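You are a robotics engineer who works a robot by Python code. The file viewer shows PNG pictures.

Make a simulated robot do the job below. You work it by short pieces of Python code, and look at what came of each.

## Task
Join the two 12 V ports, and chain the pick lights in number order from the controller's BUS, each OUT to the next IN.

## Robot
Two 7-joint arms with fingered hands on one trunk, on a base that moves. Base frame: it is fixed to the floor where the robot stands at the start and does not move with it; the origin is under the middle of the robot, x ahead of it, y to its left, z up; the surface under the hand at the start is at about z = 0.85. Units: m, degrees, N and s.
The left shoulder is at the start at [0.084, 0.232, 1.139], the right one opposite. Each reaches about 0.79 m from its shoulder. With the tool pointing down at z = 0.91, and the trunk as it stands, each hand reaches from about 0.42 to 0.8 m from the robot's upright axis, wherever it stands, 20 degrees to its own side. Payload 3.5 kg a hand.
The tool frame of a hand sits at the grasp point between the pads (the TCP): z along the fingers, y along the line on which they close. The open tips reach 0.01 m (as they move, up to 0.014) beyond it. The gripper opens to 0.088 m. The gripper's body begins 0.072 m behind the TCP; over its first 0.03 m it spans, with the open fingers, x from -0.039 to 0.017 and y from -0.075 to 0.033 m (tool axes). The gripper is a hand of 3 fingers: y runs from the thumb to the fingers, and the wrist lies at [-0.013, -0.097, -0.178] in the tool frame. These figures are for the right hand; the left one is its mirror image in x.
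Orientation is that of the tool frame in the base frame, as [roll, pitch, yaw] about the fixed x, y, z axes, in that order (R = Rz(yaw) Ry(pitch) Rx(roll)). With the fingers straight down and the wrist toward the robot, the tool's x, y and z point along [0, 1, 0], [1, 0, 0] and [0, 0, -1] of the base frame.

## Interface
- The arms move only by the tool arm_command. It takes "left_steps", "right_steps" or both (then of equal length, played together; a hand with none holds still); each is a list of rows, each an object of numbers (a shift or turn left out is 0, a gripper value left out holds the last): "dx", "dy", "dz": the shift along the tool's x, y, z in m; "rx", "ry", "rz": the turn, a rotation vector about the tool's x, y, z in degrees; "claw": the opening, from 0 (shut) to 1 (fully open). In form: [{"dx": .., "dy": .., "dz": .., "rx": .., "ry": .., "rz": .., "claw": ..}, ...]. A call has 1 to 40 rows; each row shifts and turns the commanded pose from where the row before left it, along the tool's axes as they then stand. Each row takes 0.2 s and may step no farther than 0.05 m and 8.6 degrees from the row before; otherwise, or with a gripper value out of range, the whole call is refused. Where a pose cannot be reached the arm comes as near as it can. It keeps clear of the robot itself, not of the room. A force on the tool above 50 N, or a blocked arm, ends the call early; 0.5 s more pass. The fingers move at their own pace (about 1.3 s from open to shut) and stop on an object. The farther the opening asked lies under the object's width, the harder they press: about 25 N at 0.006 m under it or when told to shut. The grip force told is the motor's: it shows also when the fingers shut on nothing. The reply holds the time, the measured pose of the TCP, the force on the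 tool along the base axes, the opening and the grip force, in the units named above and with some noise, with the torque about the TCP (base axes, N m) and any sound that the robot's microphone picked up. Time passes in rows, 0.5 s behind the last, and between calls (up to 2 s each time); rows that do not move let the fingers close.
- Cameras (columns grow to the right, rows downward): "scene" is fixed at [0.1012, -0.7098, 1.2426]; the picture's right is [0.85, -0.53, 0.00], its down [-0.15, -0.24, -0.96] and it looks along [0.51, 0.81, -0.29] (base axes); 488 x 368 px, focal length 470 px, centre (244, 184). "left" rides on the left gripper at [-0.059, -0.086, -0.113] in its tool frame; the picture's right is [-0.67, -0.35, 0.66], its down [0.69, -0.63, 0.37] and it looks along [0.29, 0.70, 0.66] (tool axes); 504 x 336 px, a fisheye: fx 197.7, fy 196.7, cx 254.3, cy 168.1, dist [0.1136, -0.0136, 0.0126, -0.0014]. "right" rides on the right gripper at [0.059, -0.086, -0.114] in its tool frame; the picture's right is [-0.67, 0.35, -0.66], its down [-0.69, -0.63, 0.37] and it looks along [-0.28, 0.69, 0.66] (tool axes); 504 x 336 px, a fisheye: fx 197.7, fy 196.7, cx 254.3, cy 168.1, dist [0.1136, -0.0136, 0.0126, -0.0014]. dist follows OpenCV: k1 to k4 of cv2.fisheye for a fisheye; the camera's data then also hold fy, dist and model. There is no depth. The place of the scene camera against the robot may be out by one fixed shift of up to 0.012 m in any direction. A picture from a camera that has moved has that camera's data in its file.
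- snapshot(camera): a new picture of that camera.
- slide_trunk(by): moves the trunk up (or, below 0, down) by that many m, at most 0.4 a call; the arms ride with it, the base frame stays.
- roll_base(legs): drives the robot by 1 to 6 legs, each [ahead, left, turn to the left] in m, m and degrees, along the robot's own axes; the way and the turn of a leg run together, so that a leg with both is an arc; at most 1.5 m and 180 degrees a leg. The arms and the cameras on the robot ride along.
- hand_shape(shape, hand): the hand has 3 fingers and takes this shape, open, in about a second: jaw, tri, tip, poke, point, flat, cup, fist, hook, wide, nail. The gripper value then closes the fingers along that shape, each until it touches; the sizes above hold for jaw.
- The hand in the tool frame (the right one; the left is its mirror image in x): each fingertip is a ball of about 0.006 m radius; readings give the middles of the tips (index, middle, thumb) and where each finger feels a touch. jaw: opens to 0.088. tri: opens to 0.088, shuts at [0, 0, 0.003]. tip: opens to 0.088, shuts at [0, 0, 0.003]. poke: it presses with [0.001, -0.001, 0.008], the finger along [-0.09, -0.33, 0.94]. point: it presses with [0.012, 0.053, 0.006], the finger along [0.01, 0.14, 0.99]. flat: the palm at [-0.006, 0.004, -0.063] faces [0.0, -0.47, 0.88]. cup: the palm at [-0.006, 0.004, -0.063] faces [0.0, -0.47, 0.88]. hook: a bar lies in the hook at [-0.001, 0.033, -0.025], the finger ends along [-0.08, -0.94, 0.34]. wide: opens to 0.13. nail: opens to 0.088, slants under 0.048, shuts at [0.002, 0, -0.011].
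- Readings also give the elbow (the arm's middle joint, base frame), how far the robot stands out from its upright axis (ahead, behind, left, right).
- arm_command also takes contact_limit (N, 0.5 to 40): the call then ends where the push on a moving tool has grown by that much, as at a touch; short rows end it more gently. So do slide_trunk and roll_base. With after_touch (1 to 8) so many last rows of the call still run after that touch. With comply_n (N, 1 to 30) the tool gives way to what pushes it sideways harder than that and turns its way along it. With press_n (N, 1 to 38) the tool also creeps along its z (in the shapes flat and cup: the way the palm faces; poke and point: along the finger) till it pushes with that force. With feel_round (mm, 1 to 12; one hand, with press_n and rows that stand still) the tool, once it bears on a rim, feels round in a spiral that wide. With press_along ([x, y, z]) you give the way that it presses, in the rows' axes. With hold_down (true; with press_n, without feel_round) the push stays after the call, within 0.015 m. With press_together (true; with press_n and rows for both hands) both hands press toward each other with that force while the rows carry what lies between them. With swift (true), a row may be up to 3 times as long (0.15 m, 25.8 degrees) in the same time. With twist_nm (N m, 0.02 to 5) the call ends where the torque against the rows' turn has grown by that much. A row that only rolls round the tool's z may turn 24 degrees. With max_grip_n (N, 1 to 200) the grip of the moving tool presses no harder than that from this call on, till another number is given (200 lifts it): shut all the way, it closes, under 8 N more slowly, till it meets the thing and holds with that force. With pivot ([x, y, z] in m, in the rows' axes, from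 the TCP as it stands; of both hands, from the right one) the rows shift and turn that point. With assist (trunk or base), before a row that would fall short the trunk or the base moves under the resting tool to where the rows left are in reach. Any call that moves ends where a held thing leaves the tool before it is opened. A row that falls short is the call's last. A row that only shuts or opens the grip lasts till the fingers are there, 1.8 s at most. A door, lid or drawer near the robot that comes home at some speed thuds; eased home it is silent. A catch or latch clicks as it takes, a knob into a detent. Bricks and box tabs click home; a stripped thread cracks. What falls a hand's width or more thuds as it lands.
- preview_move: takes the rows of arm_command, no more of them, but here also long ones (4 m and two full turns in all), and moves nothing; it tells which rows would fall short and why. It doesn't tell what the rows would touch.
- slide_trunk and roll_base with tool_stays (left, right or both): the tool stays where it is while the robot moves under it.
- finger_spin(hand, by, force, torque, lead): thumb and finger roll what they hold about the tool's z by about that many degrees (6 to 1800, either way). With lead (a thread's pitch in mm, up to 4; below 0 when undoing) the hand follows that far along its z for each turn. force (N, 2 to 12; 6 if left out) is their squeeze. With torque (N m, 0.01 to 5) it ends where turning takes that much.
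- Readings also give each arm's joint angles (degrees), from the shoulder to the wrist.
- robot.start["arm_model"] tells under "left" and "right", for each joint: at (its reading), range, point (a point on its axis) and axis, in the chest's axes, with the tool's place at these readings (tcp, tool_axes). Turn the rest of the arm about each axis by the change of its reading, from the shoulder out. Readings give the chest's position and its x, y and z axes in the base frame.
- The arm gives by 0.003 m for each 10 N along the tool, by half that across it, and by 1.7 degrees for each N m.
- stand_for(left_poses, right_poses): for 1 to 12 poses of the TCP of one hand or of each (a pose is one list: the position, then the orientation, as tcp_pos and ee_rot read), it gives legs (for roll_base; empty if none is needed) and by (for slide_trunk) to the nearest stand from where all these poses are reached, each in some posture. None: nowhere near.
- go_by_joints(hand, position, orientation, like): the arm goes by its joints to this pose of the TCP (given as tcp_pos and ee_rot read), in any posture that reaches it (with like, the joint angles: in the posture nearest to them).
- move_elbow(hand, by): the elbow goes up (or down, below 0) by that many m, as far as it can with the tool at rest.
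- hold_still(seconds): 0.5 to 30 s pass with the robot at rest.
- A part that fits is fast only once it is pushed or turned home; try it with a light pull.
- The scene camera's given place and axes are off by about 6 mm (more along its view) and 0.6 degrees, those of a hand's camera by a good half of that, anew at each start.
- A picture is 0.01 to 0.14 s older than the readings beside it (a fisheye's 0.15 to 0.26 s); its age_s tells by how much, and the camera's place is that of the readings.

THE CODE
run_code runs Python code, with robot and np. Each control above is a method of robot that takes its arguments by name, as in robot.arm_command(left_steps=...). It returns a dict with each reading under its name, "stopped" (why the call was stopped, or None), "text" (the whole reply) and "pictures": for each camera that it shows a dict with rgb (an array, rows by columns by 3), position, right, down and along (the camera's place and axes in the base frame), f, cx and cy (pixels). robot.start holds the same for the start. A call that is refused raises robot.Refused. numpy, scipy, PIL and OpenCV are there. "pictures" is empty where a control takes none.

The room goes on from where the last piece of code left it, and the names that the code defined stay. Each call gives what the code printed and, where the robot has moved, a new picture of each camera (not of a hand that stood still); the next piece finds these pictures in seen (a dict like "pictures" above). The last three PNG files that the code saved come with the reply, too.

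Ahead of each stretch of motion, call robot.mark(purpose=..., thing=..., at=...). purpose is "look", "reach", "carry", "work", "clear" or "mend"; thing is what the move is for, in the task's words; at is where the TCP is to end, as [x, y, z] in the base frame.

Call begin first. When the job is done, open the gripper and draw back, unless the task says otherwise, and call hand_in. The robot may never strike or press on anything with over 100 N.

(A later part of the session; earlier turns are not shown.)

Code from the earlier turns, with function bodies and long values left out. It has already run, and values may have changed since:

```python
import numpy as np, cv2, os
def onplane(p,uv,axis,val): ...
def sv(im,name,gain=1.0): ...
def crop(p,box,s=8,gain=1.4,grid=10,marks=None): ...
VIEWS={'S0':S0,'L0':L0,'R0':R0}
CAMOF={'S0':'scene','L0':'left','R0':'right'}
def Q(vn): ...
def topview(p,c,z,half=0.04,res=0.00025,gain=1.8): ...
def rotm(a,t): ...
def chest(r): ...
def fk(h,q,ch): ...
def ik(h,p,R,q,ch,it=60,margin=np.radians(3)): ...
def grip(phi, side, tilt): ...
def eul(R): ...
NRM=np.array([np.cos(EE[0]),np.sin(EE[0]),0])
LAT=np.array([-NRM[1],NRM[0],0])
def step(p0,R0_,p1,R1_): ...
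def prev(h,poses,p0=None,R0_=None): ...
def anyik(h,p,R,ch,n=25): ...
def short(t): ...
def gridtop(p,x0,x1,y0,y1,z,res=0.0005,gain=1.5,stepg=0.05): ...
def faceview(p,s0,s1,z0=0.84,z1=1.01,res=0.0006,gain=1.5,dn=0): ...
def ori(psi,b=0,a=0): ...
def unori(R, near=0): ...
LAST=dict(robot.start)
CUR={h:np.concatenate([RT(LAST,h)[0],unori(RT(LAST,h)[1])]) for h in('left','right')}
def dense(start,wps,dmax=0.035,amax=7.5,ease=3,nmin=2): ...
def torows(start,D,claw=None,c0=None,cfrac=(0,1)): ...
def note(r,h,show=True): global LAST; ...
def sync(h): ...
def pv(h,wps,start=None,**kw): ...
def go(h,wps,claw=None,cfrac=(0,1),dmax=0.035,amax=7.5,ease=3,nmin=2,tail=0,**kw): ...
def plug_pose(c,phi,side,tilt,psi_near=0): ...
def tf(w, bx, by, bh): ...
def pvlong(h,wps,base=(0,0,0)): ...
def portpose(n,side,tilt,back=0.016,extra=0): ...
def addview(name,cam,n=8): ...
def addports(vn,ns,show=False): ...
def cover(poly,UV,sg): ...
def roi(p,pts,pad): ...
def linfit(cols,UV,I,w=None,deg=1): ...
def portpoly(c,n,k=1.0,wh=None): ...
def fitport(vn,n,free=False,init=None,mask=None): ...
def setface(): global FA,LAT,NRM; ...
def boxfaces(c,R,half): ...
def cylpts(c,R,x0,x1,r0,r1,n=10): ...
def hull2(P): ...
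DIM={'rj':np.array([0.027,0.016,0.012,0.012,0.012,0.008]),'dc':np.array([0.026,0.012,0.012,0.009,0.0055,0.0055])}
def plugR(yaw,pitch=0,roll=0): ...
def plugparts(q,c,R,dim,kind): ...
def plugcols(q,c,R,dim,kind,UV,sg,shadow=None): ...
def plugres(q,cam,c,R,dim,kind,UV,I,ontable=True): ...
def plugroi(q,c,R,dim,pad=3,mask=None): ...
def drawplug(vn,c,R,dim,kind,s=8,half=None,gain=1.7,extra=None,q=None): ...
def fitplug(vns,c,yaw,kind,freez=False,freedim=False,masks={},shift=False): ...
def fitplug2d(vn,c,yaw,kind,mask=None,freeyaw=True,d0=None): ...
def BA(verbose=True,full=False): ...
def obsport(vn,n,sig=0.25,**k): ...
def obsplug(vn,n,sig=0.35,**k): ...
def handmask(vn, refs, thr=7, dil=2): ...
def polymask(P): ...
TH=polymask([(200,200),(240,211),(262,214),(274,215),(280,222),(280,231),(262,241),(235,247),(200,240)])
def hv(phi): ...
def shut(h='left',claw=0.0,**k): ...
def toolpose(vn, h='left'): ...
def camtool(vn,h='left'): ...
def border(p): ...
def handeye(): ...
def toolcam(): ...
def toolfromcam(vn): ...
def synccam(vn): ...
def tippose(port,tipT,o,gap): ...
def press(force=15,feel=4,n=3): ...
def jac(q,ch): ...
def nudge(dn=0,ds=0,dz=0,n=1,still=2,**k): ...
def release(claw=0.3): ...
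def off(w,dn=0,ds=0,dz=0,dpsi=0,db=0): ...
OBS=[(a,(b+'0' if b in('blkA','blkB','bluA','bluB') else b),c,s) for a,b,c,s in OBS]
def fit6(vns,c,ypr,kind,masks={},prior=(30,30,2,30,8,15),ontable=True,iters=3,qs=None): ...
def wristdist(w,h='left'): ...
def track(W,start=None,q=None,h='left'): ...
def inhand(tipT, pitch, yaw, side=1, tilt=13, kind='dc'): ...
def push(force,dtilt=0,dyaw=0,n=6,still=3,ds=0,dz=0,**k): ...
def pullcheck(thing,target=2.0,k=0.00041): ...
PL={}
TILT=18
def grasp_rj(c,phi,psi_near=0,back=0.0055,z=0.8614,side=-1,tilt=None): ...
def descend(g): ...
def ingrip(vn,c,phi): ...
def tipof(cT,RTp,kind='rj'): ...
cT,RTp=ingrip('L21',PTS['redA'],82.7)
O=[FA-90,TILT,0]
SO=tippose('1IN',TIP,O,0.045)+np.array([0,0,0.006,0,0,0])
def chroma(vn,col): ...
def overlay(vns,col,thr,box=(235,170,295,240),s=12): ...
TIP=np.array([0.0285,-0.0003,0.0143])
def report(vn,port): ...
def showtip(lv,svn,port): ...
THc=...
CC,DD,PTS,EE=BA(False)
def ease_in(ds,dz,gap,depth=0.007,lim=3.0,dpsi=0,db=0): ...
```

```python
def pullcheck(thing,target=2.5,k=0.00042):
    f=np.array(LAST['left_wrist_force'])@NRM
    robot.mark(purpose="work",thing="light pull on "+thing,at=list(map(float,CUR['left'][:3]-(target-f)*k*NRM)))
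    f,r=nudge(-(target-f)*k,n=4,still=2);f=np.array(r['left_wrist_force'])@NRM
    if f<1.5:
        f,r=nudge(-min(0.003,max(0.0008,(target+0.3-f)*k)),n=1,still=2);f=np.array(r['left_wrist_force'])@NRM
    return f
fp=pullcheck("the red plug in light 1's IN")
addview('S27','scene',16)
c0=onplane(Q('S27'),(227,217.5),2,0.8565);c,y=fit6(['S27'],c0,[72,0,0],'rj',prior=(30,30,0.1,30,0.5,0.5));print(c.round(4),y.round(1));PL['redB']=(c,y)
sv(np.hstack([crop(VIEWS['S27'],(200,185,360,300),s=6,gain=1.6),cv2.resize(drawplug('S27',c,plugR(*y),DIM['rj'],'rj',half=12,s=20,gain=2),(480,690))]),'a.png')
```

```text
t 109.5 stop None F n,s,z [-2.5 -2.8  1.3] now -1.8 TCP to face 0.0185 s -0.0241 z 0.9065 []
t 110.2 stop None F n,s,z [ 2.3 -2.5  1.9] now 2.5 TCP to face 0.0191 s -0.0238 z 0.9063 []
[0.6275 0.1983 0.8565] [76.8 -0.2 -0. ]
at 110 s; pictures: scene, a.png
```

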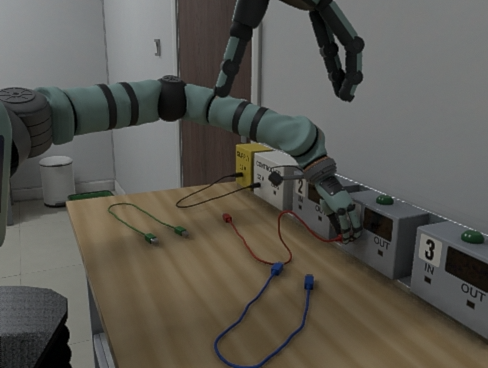

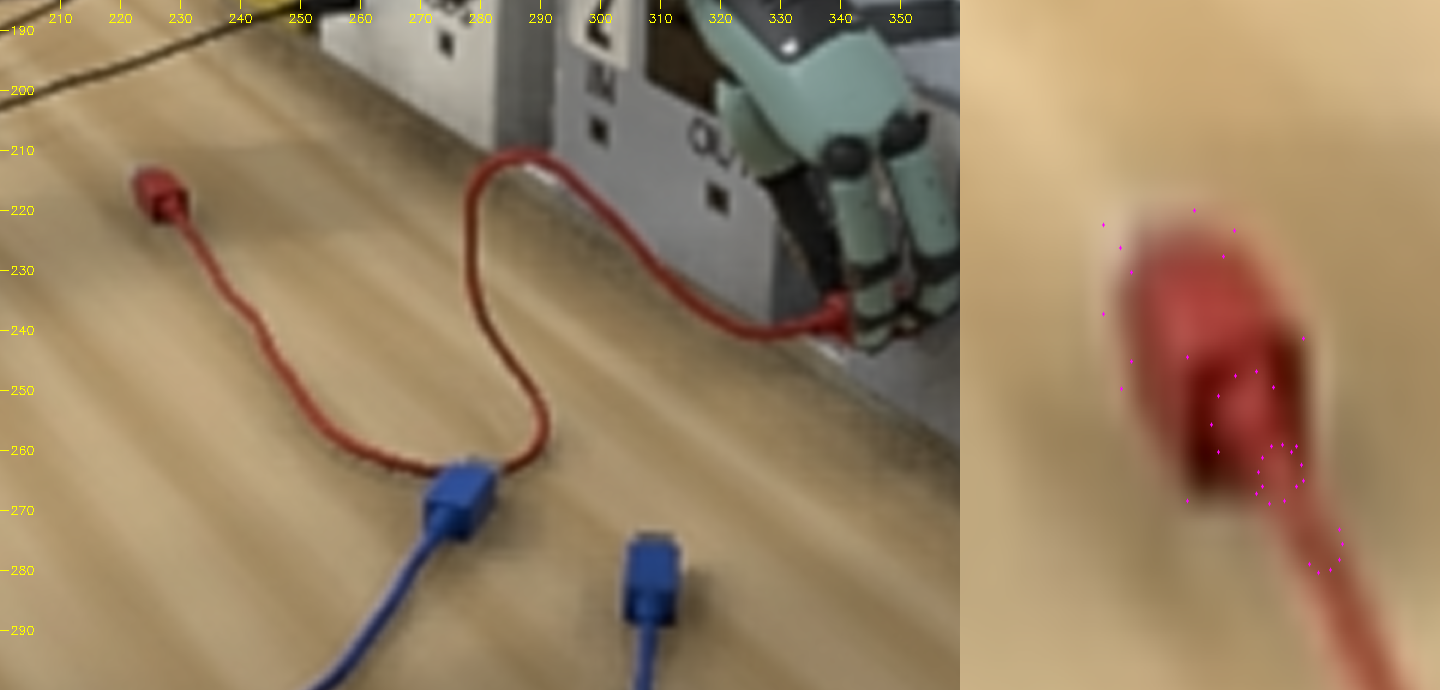

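```python
c,y=fit6(['S27'],PL['redB'][0]+[0,0,0.002],[75,0,-20],'rj',prior=(30,30,0.5,30,1,40));print(c.round(4),y.round(1))
c2,y2=fit6(['S27'],PL['redB'][0]+[0,0,0.002],[75,0,25],'rj',prior=(30,30,0.5,30,1,40));print(c2.round(4),y2.round(1))
gR=grasp_rj(c,y[0]);sync('left');st=CUR['left'].copy()
W=[off(st,-0.012,0,0.028),off(st,-0.04,0.04,0.095,12),[0.645,0.11,0.995,-45,TILT,0],gR+[0,-0.003,0.07,-4,0,0],gR+[0,0,0.035,0,0,0]]
r=pv('left',W+[gR])
if r['text'].startswith('every'):
    robot.mark(purpose="clear",thing="red plug in light 1's IN",at=list(map(float,W[0][:3])))
    release(0.3)
    robot.mark(purpose="reach",thing="red cable, second plug",at=list(map(float,gR[:3])))
    go('left',W,claw=0.36,cfrac=(0.3,0.8),dmax=0.028)
    addview('L28','left');addview('S28','scene',12);print(LAST['left_fingertips'])
    sv(np.hstack([drawplug('L28',c,plugR(*y),DIM['rj'],'rj',gain=2.2,half=40),crop(VIEWS['S28'],(205,180,265,240),s=11,gain=1.8)[:640]]),'a.png')
```

```text
[0.6249 0.1939 0.8585] [76.9 -0.5 -2.6]
[0.625  0.1941 0.8585] [76.9 -0.8 -1.8]
preview 17 rows: every row is in reach
open 0.026 [0.1, 0.0, -0.2] []
left t 115.6 stopped None 
 pos [0.6235 0.1904 0.8978] ori [-13.7  18.1  -0.2] F [0.6, -0.3, 0.4] T [0.01, -0.03, 0.05] open 0.0295 grip 0.1 
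 q [96.9, 104.6, -110.1, 122.4, 62.7, -67.1, 88.1] elbow [0.3839, 0.3839, 1.2066] chest [0.0216, -0.0101, 1.1235]
left joints allow a turn about the tool's z of: [150.0, -60.0]
[[-0.0056, 0.0209, 0.0039], [0.0096, 0.0206, 0.0034], [-0.0003, -0.0215, 0.0023]]
at 116 s; pictures: scene, left, a.png
```

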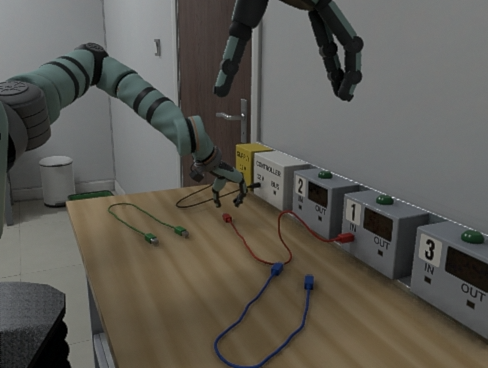

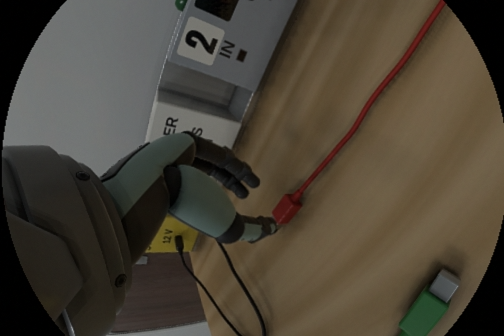

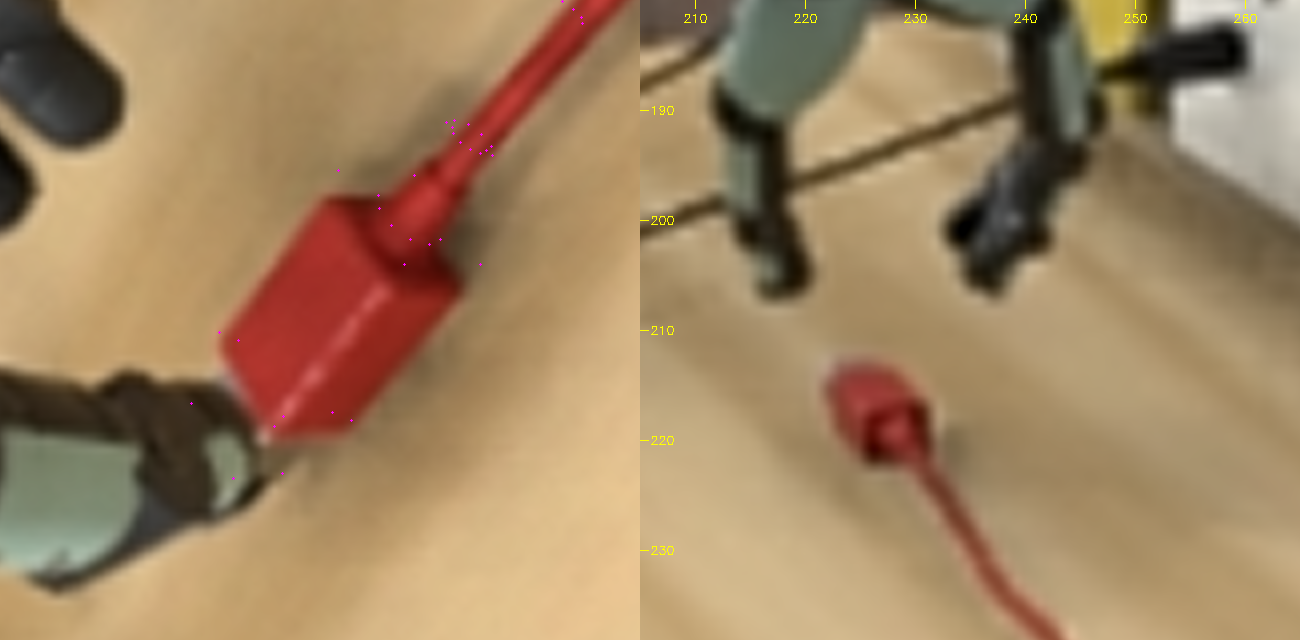

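```python
OBS=[(a,(b+'1' if b in('redA','redB') else b),c_,s) for a,b,c_,s in OBS]
for n in('redA','redB'): PTS[n+'1']=PTS.pop(n)
obsport('L28','2IN');CC,DD,PTS,EE=BA(False);setface()
def score(vn,c,y,kind,mask=None):
    q=Q(vn);UV,I=plugroi(q,c,plugR(*y),DIM[kind],mask=mask);return round(float(np.sqrt(np.mean(plugres(q,CAMOF[vn],c,plugR(*y),DIM[kind],kind,UV,I)**2))),2)
def measure(lv,svn,c0,yaw,mask=None,rolls=(0,90)):
    out=[]
    for roll in rolls:
        z=0.8565 if roll==0 else 0.8574
        c,y=fit6([lv,svn],[c0[0],c0[1],z],[yaw,0,roll],'rj',masks={lv:mask},prior=(30,30,0.3,30,1,1))
        print('roll',roll,c.round(4),y.round(1),score(lv,c,y,'rj',mask),score(svn,c,y,'rj'));out.append((c,y))
    return out
out=measure('L28','S28',[0.627,0.197],76.5,TH)
sv(np.hstack([drawplug('L28',c,plugR(*y),DIM['rj'],'rj',gain=2.2,half=30,s=10) for c,y in out]),'a.png')
```

```text
L28 2IN [241.3  55.2] off [0.71 0.76] rms 2.7
roll 0 [0.6273 0.1976 0.8565] [76.4  0.4 -5.9] 4.24 4.44
roll 90 [0.6264 0.1971 0.8573] [77.8 -0.7 83.6] 4.69 5.19
at 116 s; pictures: a.png
```

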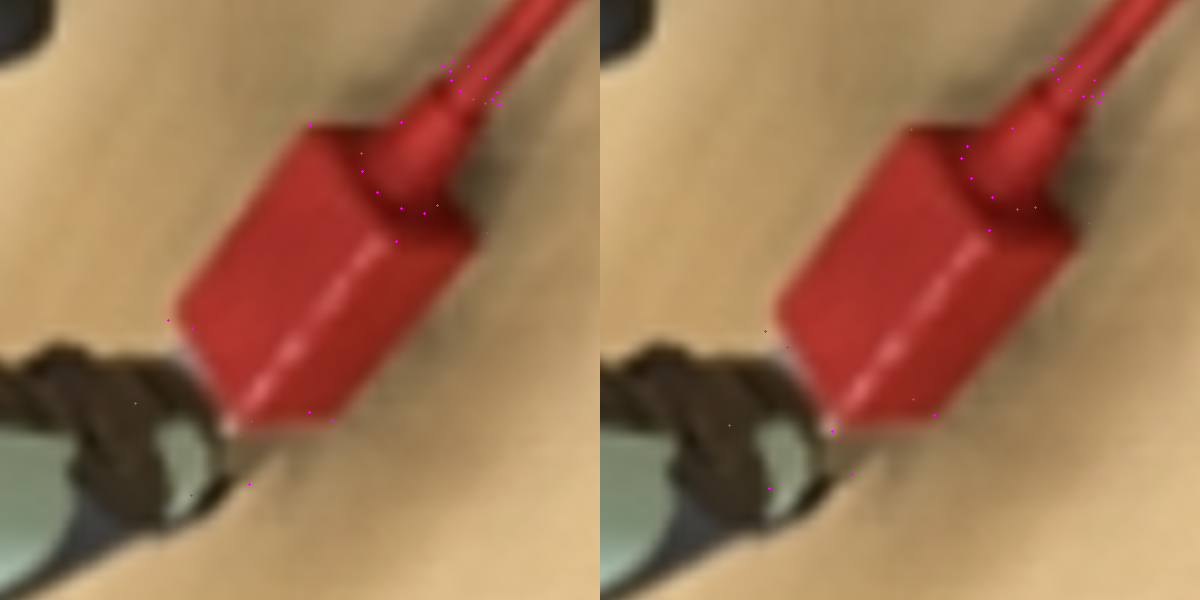

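```python
def pick(lv,c,phi,vn,psi_near=0):
    global cT,RTp,TIP
    synccam(lv);g=grasp_rj(c,phi,psi_near,z=0.8618);descend(g)
    assert abs(LAST['left_tcp_pos'][2]-g[2])<0.003 and np.linalg.norm(np.array(LAST['left_tcp_pos'][:2])-g[:2])<0.004
    shut();addview(vn,'left');ft=np.array(LAST['left_fingertips'])
    assert LAST['left_finger_force']>20 and 0.019<(ft[0,1]+ft[1,1])/2-ft[2,1]<0.027
    cT,RTp=ingrip(vn,c,phi);print('from table',cT.round(4),tipof(cT,RTp).round(4));sync('left')
cB,yB=out[0][0],76.6
pick('L28',cB,yB,'L29')
TIP=np.array([0.0285,0.0,0.0143]);st=CUR['left'].copy()
SO=tippose('BUS',TIP,O,0.011)
W=[off(st,0.0,0.0,0.028,-4),off(SO,-0.055,-0.003,0.014,25),off(SO,-0.022,0,0.002,2),SO]
r=pv('left',W+[tippose('BUS',TIP,O,-0.025)])
if r['text'].startswith('every'):
    robot.mark(purpose="carry",thing="red cable, second plug, to the controller's BUS",at=list(map(float,tippose('BUS',TIP,O,0)[:3])))
    go('left',W,dmax=0.016)
    addview('L30','left',12);addview('S30','scene',12);print(LAST['left_fingertips'])
    report('L30','BUS');sv(showtip('L30','S30','BUS'),'b.png')
    sv(overlay(['L21','L29','L30'],'r',0.25,box=(230,175,280,248),s=10),'a.png')
```

```text
left t 118.0 stopped stopped in row 8 (left hand): the force on the tool changed by as much as was asked; the commanded pose now lies on the row's line, as far along as the tool got 
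 pos [0.6267 0.1922 0.8615] ori [-13.1  18.   -0.2] F [0.5, 0.7, 0.2] T [-0.01, 0.01, 0.02] open 0.0296 grip 0.0 
 q [91.9, 100.8, -111.3, 119.9, 56.0, -63.9, 93.5] elbow [0.3956, 0.3728, 1.2037] chest [0.0216, -0.0101, 1.1234]
left joints allow a turn about the tool's z of: [30.0, -60.0] |stopped in row 8 (left hand): the force on the tool changed by as much as was asked; the commanded pose now lies on the row's line, as far along as the tool got
left t 119.5 stopped None 
 pos [0.6277 0.1906 0.8627] ori [-13.1  18.   -0.2] F [-0.1, 0.4, 2.2] T [-0.04, -0.04, -0.01] open 0.0082 grip 19.9 
 q [91.9, 100.9, -111.2, 119.9, 56.1, -63.9, 93.4] elbow [0.3956, 0.3728, 1.2037] chest [0.0215, -0.0101, 1.1235]
left_mean force: [0.32, 0.03, 0.57] |left_touch: [[-0.0091, 0.0063, 0.0038], [0.0101, 0.0076, 0.0033], [-0.0004, -0.0095, 0.0021]] |left joints allow a turn about the tool's z of: [30.0, -60.0]
[[-0.0093, 0.0081, 0.0032], [0.0101, 0.0117, 0.003], [-0.0007, -0.012, 0.0025]]
Traceback (most recent call last):
  File "code66", line 10, in <module>
    pick('L28',cB,yB,'L29')
    ~~~~^^^^^^^^^^^^^^^^^^^
  File "code66", line 7, in pick
    assert LAST['left_finger_force']>20 and 0.019<(ft[0,1]+ft[1,1])/2-ft[2,1]<0.027
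           ^^^^^^^^^^^^^^^^^^^^^^^^^^^^^^^^^^^^^^^^^^^^^^^^^^^^^^^^^^^^^^^^^^^^^^^^
AssertionError
at 120 s; pictures: scene, left
```

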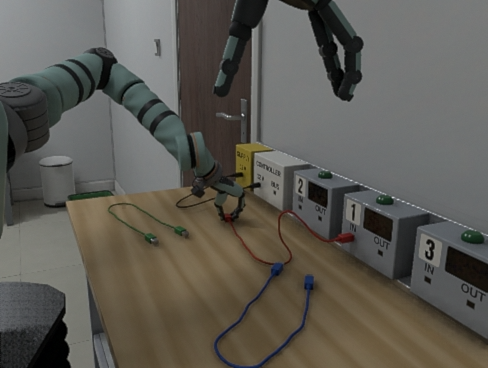

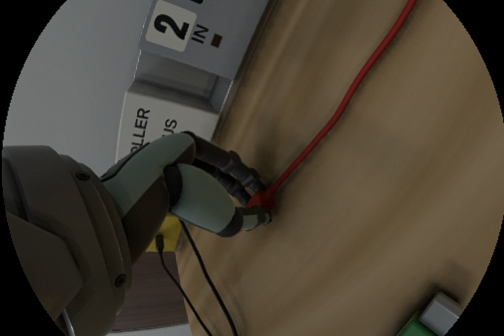

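```python
addview('S29','scene',12)
sv(overlay(['L21','L29'],'r',0.25,box=(228,165,290,242),s=11),'a.png')
cT,RTp=ingrip('L29',cB,yB);print(cT.round(4))
sv(np.hstack([drawplug('L29',cB,plugR(yB),DIM['rj'],'rj',gain=2.6,half=32,s=10),drawplug('S29',cB,plugR(yB),DIM['rj'],'rj',gain=2.2,half=16,s=20)]),'b.png')
```

```text
[ 0.004  -0.0013  0.0079]
at 120 s; pictures: a.png, b.png
```

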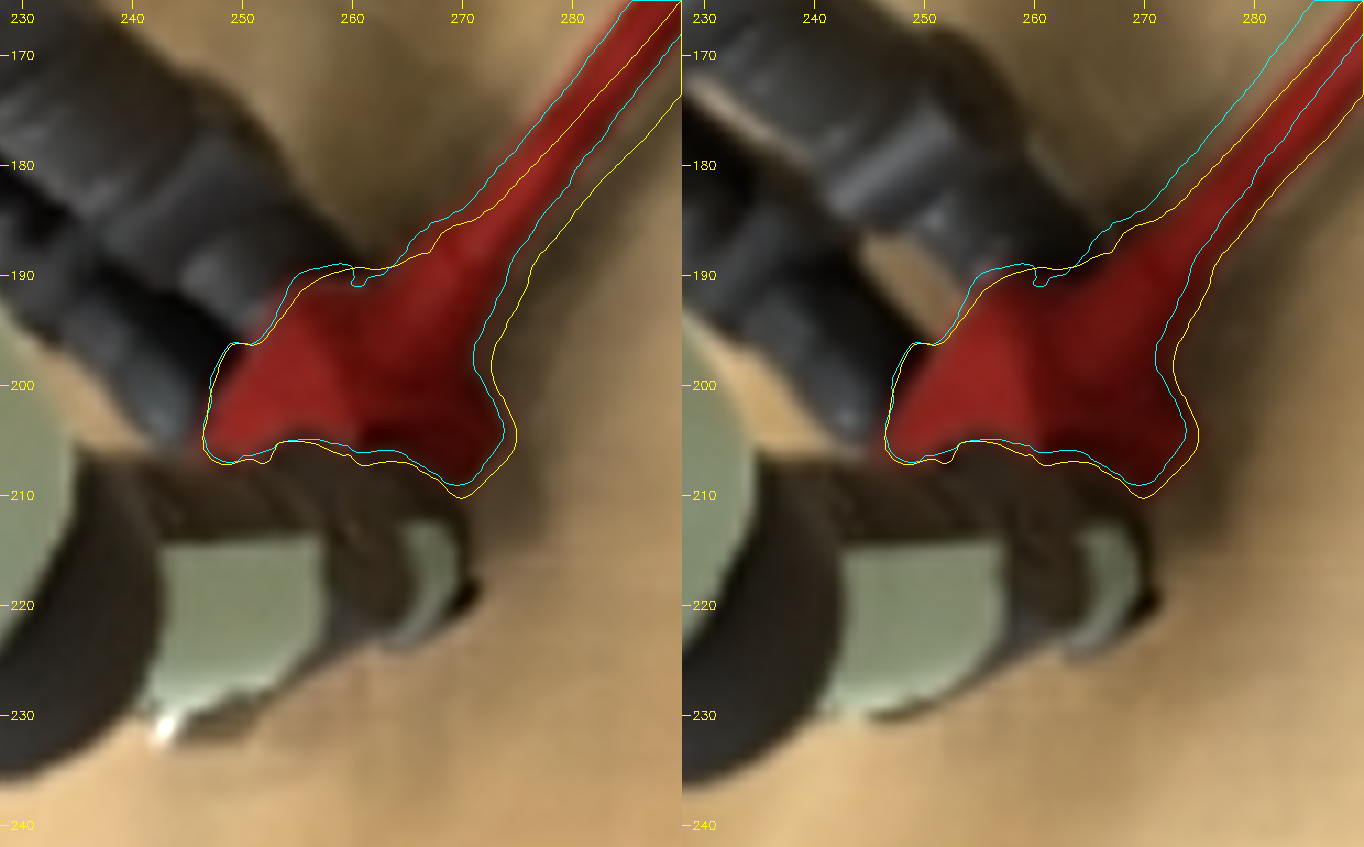

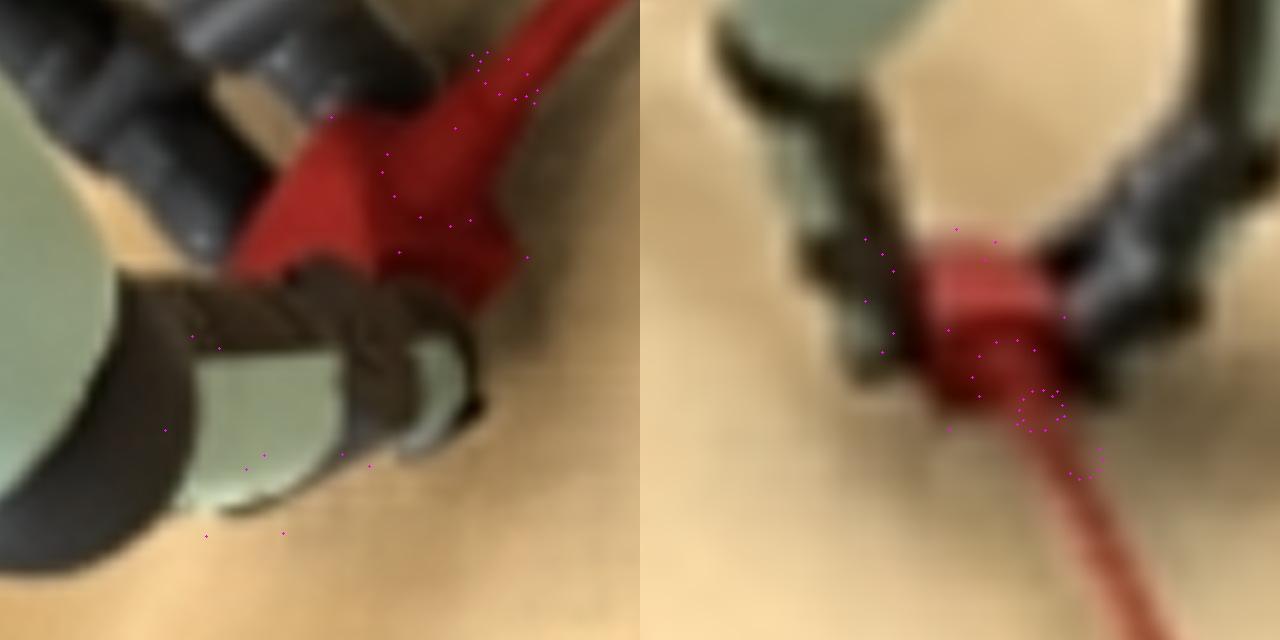

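```python
def grasp_rj(c,phi,psi_near=0,back=0.0037,z=0.8618,side=-1,tilt=None):
    g=np.array(c,float)-back*hv(phi);g[2]=z;return plug_pose(g,phi,side,TILT if tilt is None else tilt,psi_near)
robot.mark(purpose="mend",thing="red cable, second plug: grip it 2 mm farther forward",at=list(map(float,grasp_rj(cB,yB)[:3])))
release(0.27)
st=CUR['left'].copy();go('left',[st+np.concatenate([0.0021*hv(yB)+[0,0,0.0004],[0,0,0]])],nmin=1,ease=1,dmax=0.01)
addview('L31','left');print(LAST['left_fingertips'])
shut();addview('L32','left');addview('S32','scene',12)
sv(overlay(['L21','L31','L32'],'r',0.25,box=(232,175,282,242),s=10),'a.png')
```

```text
open 0.0248 [0.4, 0.0, 0.4] []
left t 121.9 stopped None 
 pos [0.6267 0.1947 0.8623] ori [-13.2  18.   -0.1] F [0.0, 0.1, 0.6] T [0.02, -0.01, 0.01] open 0.0244 grip 0.0 
 q [91.8, 101.1, -111.3, 119.8, 55.9, -63.5, 93.0] elbow [0.3908, 0.3754, 1.2019] chest [0.0215, -0.01, 1.1235]
left joints allow a turn about the tool's z of: [30.0, -60.0]
[[-0.0053, 0.0174, 0.0024], [0.0089, 0.0178, 0.0032], [0.0, -0.0188, 0.0026]]
left t 123.3 stopped None 
 pos [0.6265 0.1945 0.8625] ori [-13.2  18.   -0.1] F [0.4, 0.5, 0.5] T [-0.03, 0.01, 0.0] open 0.0094 grip 25.3 
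 q [91.8, 101.2, -111.2, 119.8, 56.0, -63.6, 93.0] elbow [0.3908, 0.3754, 1.2019] chest [0.0216, -0.0101, 1.1235]
left_mean force: [0.07, 0.06, 0.18] |left_touch: [[-0.006, 0.008, 0.0027], [0.0102, 0.0074, 0.0034], [-0.0001, -0.0085, 0.0016]] |left joints allow a turn about the tool's z of: [30.0, -60.0]
[[-0.0059, 0.0102, 0.0026], [0.0101, 0.0111, 0.0028], [0.0001, -0.0127, 0.0027]]
at 123 s; pictures: scene, a.png
```

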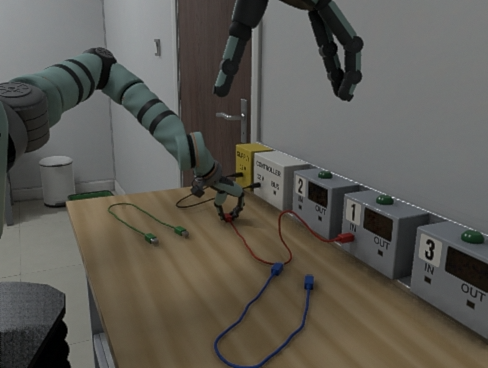

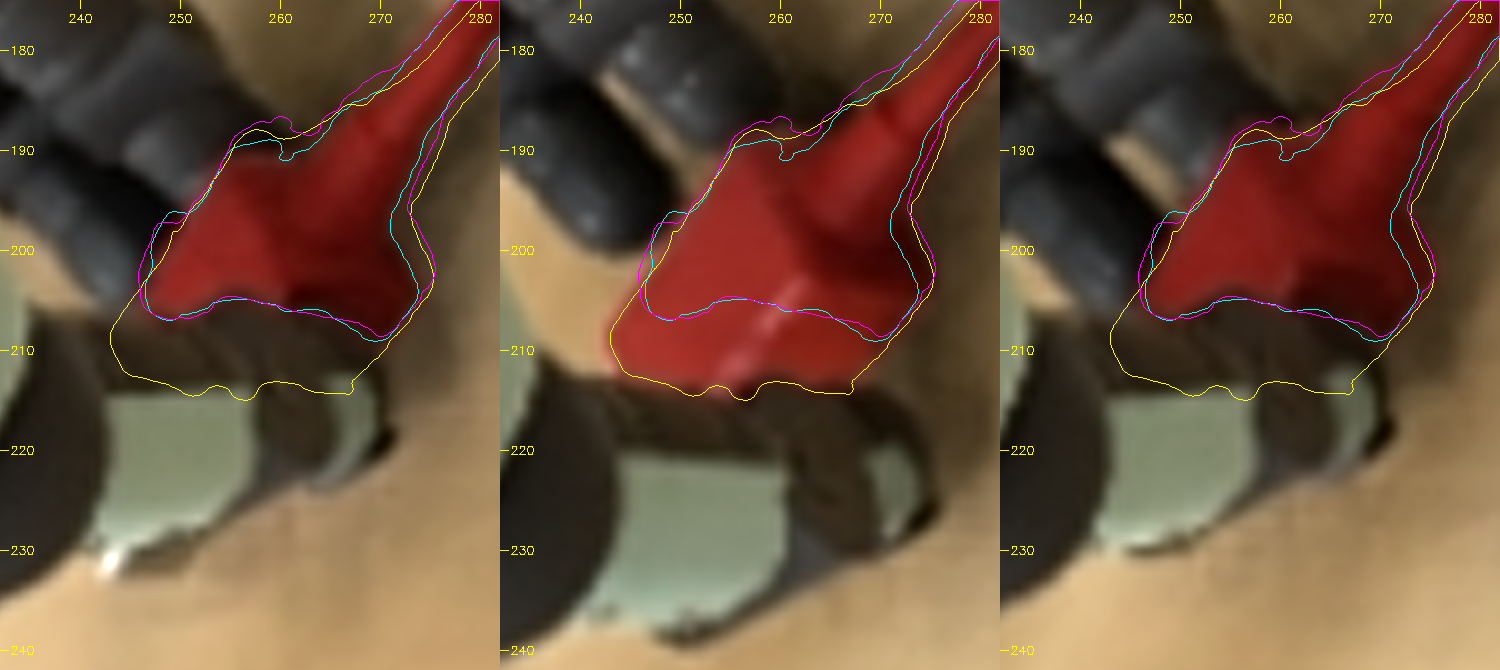

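```python
cT=np.array([0.0019,-0.0007,0.0068]);RTp=ori(-90,TILT,0).T@plugR(0)
TIP=np.array([0.0264,0.0,0.0140]);sync('left');st=CUR['left'].copy()
SO=tippose('BUS',TIP,O,0.012)
W=[off(st,0.0,0.0,0.028,-4),off(SO,-0.055,-0.003,0.014,25),off(SO,-0.022,0,0.002,2),SO]
r=pv('left',W+[tippose('BUS',TIP,O,-0.025)])
if r['text'].startswith('every'):
    robot.mark(purpose="carry",thing="red cable, second plug, to the controller's BUS",at=list(map(float,tippose('BUS',TIP,O,0)[:3])))
    go('left',W,dmax=0.016)
    addview('L33','left',12);addview('S33','scene',12);print(LAST['left_fingertips'])
    obsport('L33','BUS',mask=THc);CC,DD,PTS,EE=BA(False);setface()
    report('L33','BUS');sv(showtip('L33','S33','BUS'),'b.png')
    sv(overlay(['L23','L32','L33'],'r',0.25,box=(230,175,280,248),s=10),'a.png')
```

```text
preview 15 rows: every row is in reach
left t 127.0 stopped None 
 pos [0.7205 0.194  0.9084] ori [-97.1  17.4   0.2] F [0.1, -0.5, -1.3] T [0.02, -0.02, -0.02] open 0.0091 grip 24.9 
 q [63.5, 92.8, -71.1, 68.7, 163.2, -65.6, -83.3] elbow [0.416, 0.3593, 1.16] chest [0.022, -0.0107, 1.1215]
left_touch: [[-0.005, 0.0071, 0.0027], [0.0092, 0.0067, 0.0036], [0.0004, -0.0087, 0.0016]] |left joints allow a turn about the tool's z of: [170.0, -40.0]
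[[-0.0052, 0.0097, 0.0026], [0.009, 0.0114, 0.0031], [0.0001, -0.0127, 0.0027]]
L33 BUS [241.3 232.5] off [-0.22  1.81] rms 2.7
tip-port n,s,z mm: cam [-12.1  -0.2   2. ] reading [-10.8   0.4   1.3] [-97.2  17.5   0.3]
at 127 s; pictures: scene, left, b.png, a.png
```

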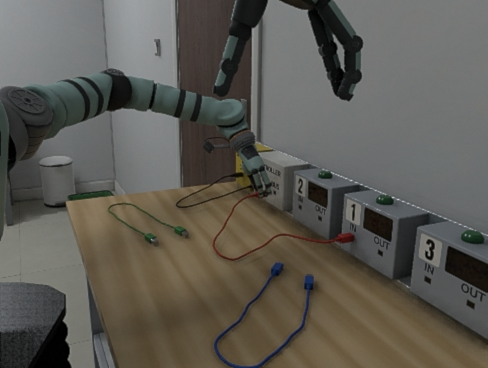

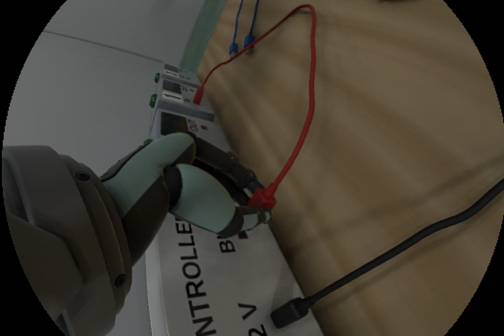

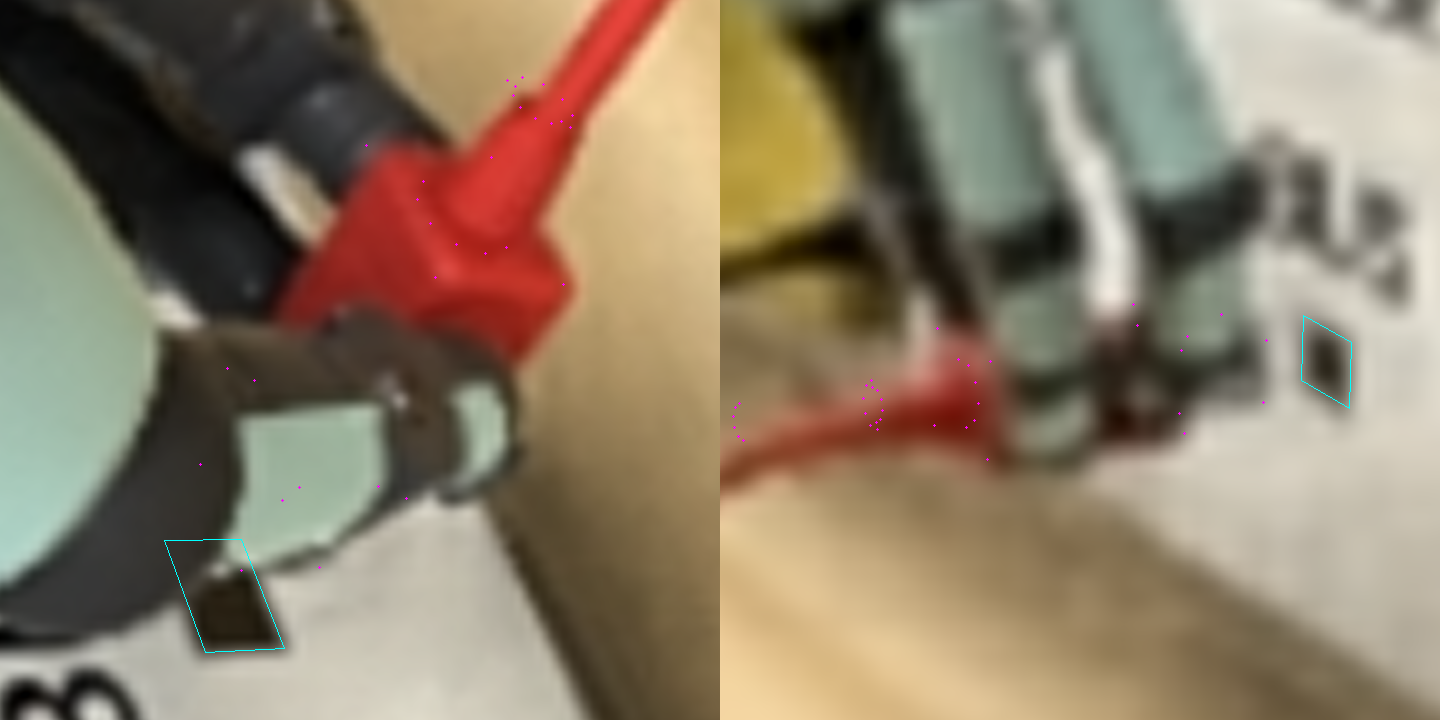

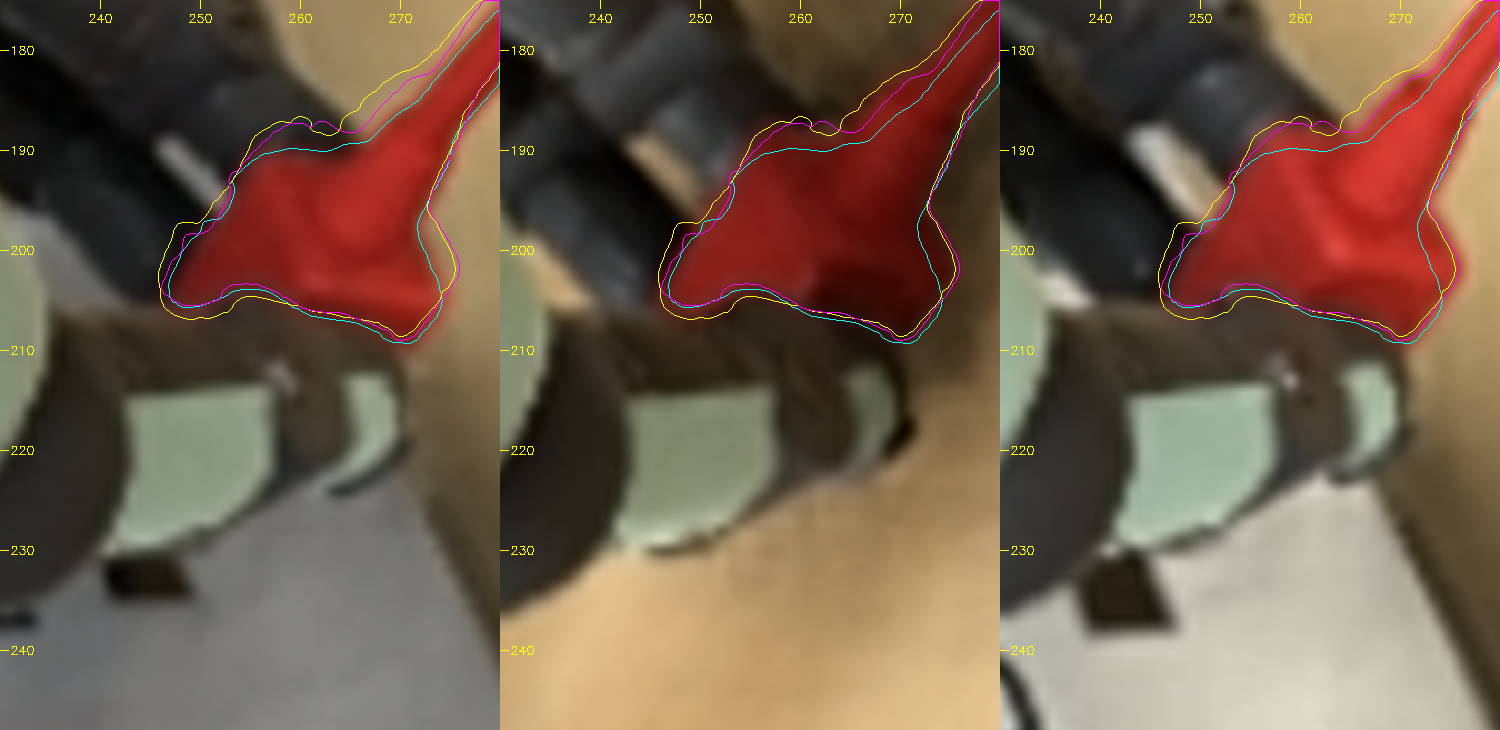

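```python
robot.mark(purpose="work",thing="press the red plug into the controller's BUS",at=list(map(float,tippose('BUS',TIP,O,-0.012)[:3])))
r,dep=ease_in(0.0002,-0.0017,0.0118,depth=0.004,db=0.5)
r=push(17,0,0,n=1,still=11)
addview('L34','left');addview('S34','scene',12);report('L34','BUS');sv(showtip('L34','S34','BUS'),'b.png')
```

```text
t 129.3 stop stopped in row 8 ( of 8 moved [12.7 -1.  -1.1] F [-0.7 -0.6 -0.1] TCP to face 0.0273 []
t 132.0 stop None F n,s,z [-9.  -3.4  0. ] T n,s,z [-0.06  0.04 -0.06] moved n,s,z mm [ 9.2 -0.6  1.8] TCP to face 0.0182 [-97.5  18.2   0.4] [[-0.0052, 0.0097, 0.0026], [0.0081, 0.0104, 0.0027], [-0.0024, -0.0122, 0.002]] ['heard: snap']
tip-port n,s,z mm: cam [11.5 -0.9  2.6] reading [11.2 -1.4  2.3] [-97.6  18.2   0.4]
at 132 s; pictures: scene, left, b.png
```

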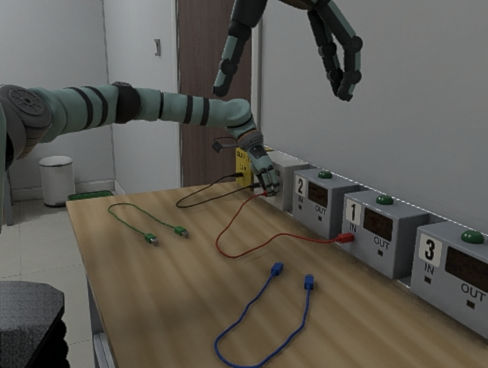

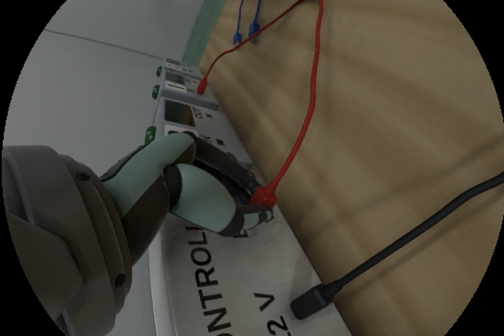

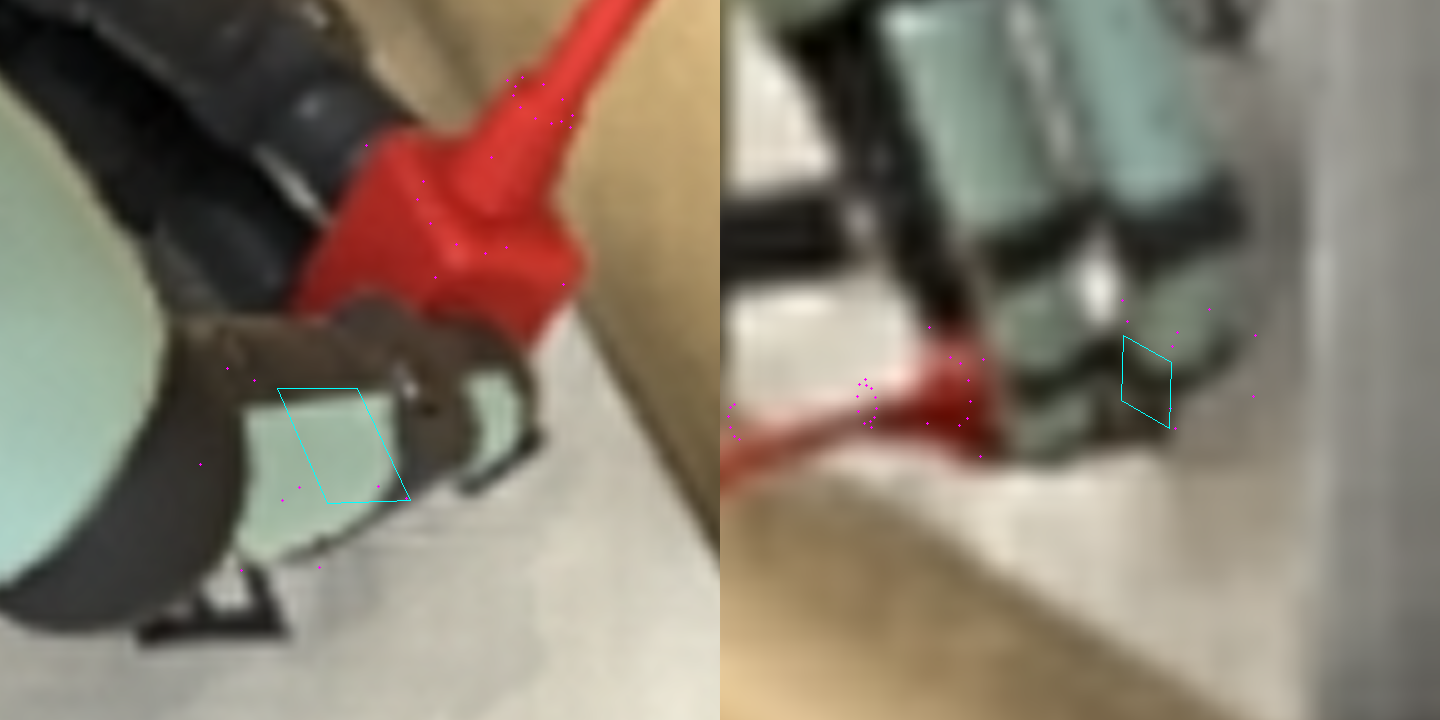

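```python
r=push(16,0,0,n=1,still=5,ds=-0.0008)
fp=pullcheck("the red plug in BUS",k=0.00048)
addview('S35','scene',12)
for n in('bluA','bluB'):
    c,y=fit6(['S35'],PL[n][0],[PL[n][1][0],0,0],'rj',prior=(30,30,0.1,30,0.5,0.5));print(n,c.round(4),y.round(1),PL[n][0].round(4));PL[n]=(c,y)
sv(gridtop(Q('S35'),0.36,0.78,-0.35,0.30,0.856,res=0.0005),'a.png')
```

```text
t 133.3 stop None F n,s,z [-15.5  -0.8   0. ] T n,s,z [ 0.    0.05 -0.03] moved n,s,z mm [ 2.6  0.4 -0.4] TCP to face 0.0156 [-97.6  18.2   0.4] [[-0.0052, 0.0097, 0.0026], [0.0083, 0.0095, 0.0035], [-0.0024, -0.0122, 0.002]] []
t 134.6 stop None F n,s,z [3.  1.1 2. ] now 4.4 TCP to face 0.0182 s 0.2856 z 0.9066 []
bluA [ 0.5693 -0.0817  0.8567] [36.1 -0.1 -0. ] [ 0.5709 -0.0803  0.8567]
bluB [ 0.5859 -0.1522  0.8564] [48.8  0.2  0. ] [ 0.5862 -0.1522  0.8564]
at 135 s; pictures: scene, a.png
```

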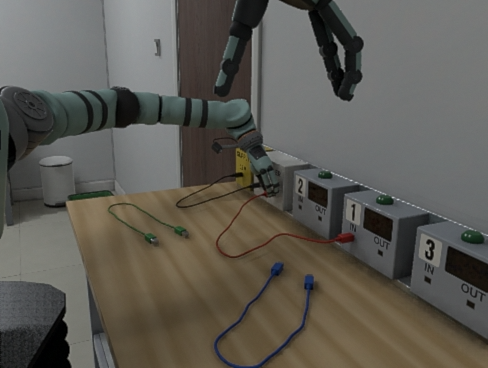

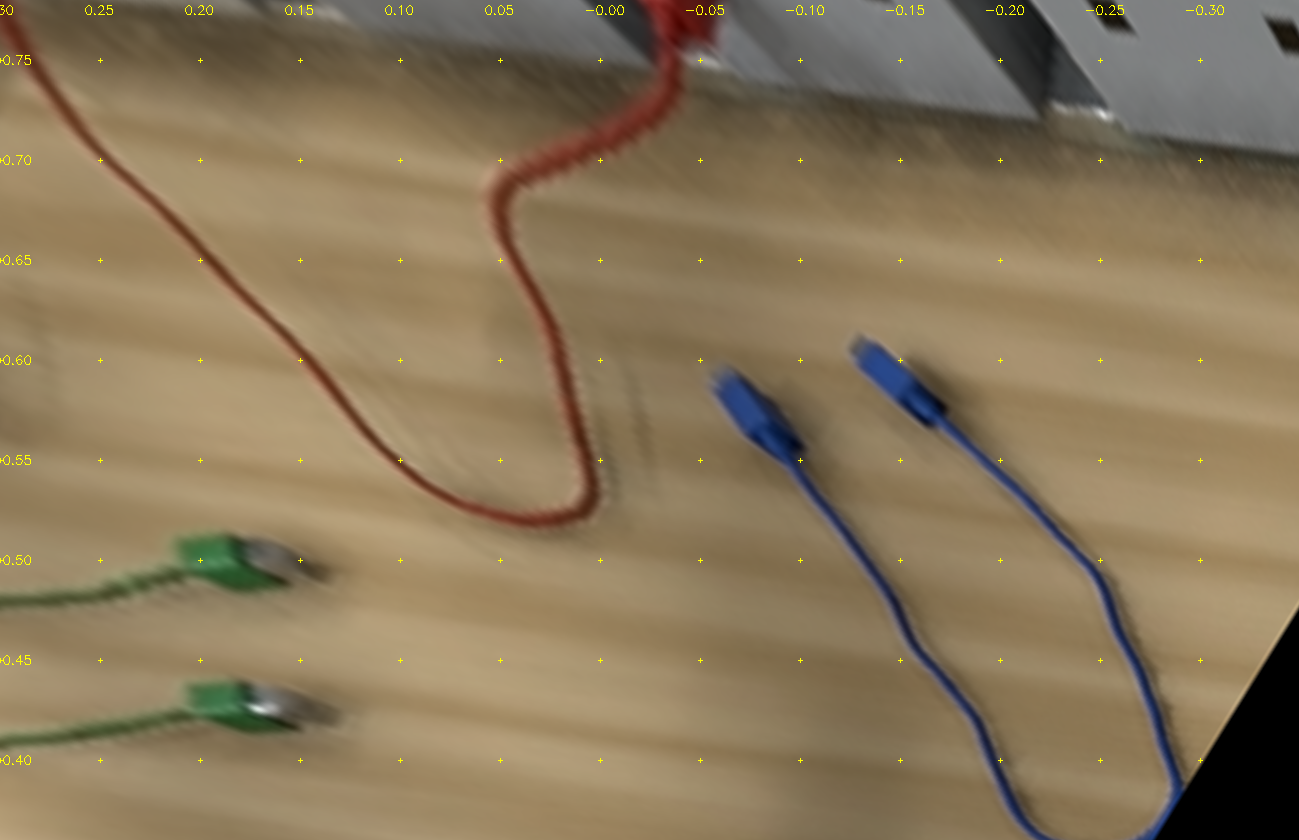

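```python
c,y=PL['bluB'];gR=grasp_rj(c,y[0],-40);sync('left');st=CUR['left'].copy()
W=[off(st,-0.012,0,0.028),off(st,-0.07,-0.06,0.085,8),[0.60,-0.07,0.975,-55,TILT,0],gR+[0,0.002,0.065,-2,0,0],gR+[0,0,0.035,0,0,0]]
r=pv('left',W+[gR,gR+[0,0,0.04,0,0,0],tippose('1OUT',TIP,O,0.03),tippose('1OUT',TIP,O,-0.025)])
if r['text'].startswith('every'):
    robot.mark(purpose="clear",thing="red plug in BUS",at=list(map(float,W[0][:3])))
    release(0.3)
    robot.mark(purpose="reach",thing="blue cable, first plug",at=list(map(float,gR[:3])))
    go('left',W,claw=0.34,cfrac=(0.3,0.8),dmax=0.03)
    addview('L36','left');addview('S36','scene',12);print(LAST['left_fingertips'])
    sv(np.hstack([drawplug('L36',c,plugR(*y),DIM['rj'],'rj',gain=2.2,half=40),crop(VIEWS['S36'],(225,160,305,240),s=8,gain=1.8)]),'a.png')
```

```text
preview 28 rows: every row is in reach
open 0.0255 [-0.5, 0.8, -0.2] []
left t 141.1 stopped None 
 pos [ 0.5812 -0.1547  0.8982] ori [-41.1  18.1  -0.2] F [-0.4, 0.4, 0.6] T [-0.03, 0.0, -0.01] open 0.0291 grip 0.0 
 q [76.6, 50.0, -65.4, 103.6, 70.2, -99.2, 84.0] elbow [0.4849, 0.1664, 1.0784] chest [0.0215, -0.0127, 1.124]
left joints allow a turn about the tool's z of: [140.0, -60.0]
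[[-0.0047, 0.0209, 0.0035], [0.0093, 0.021, 0.0044], [0.0004, -0.0218, 0.0015]]
at 141 s; pictures: scene, left, a.png
```

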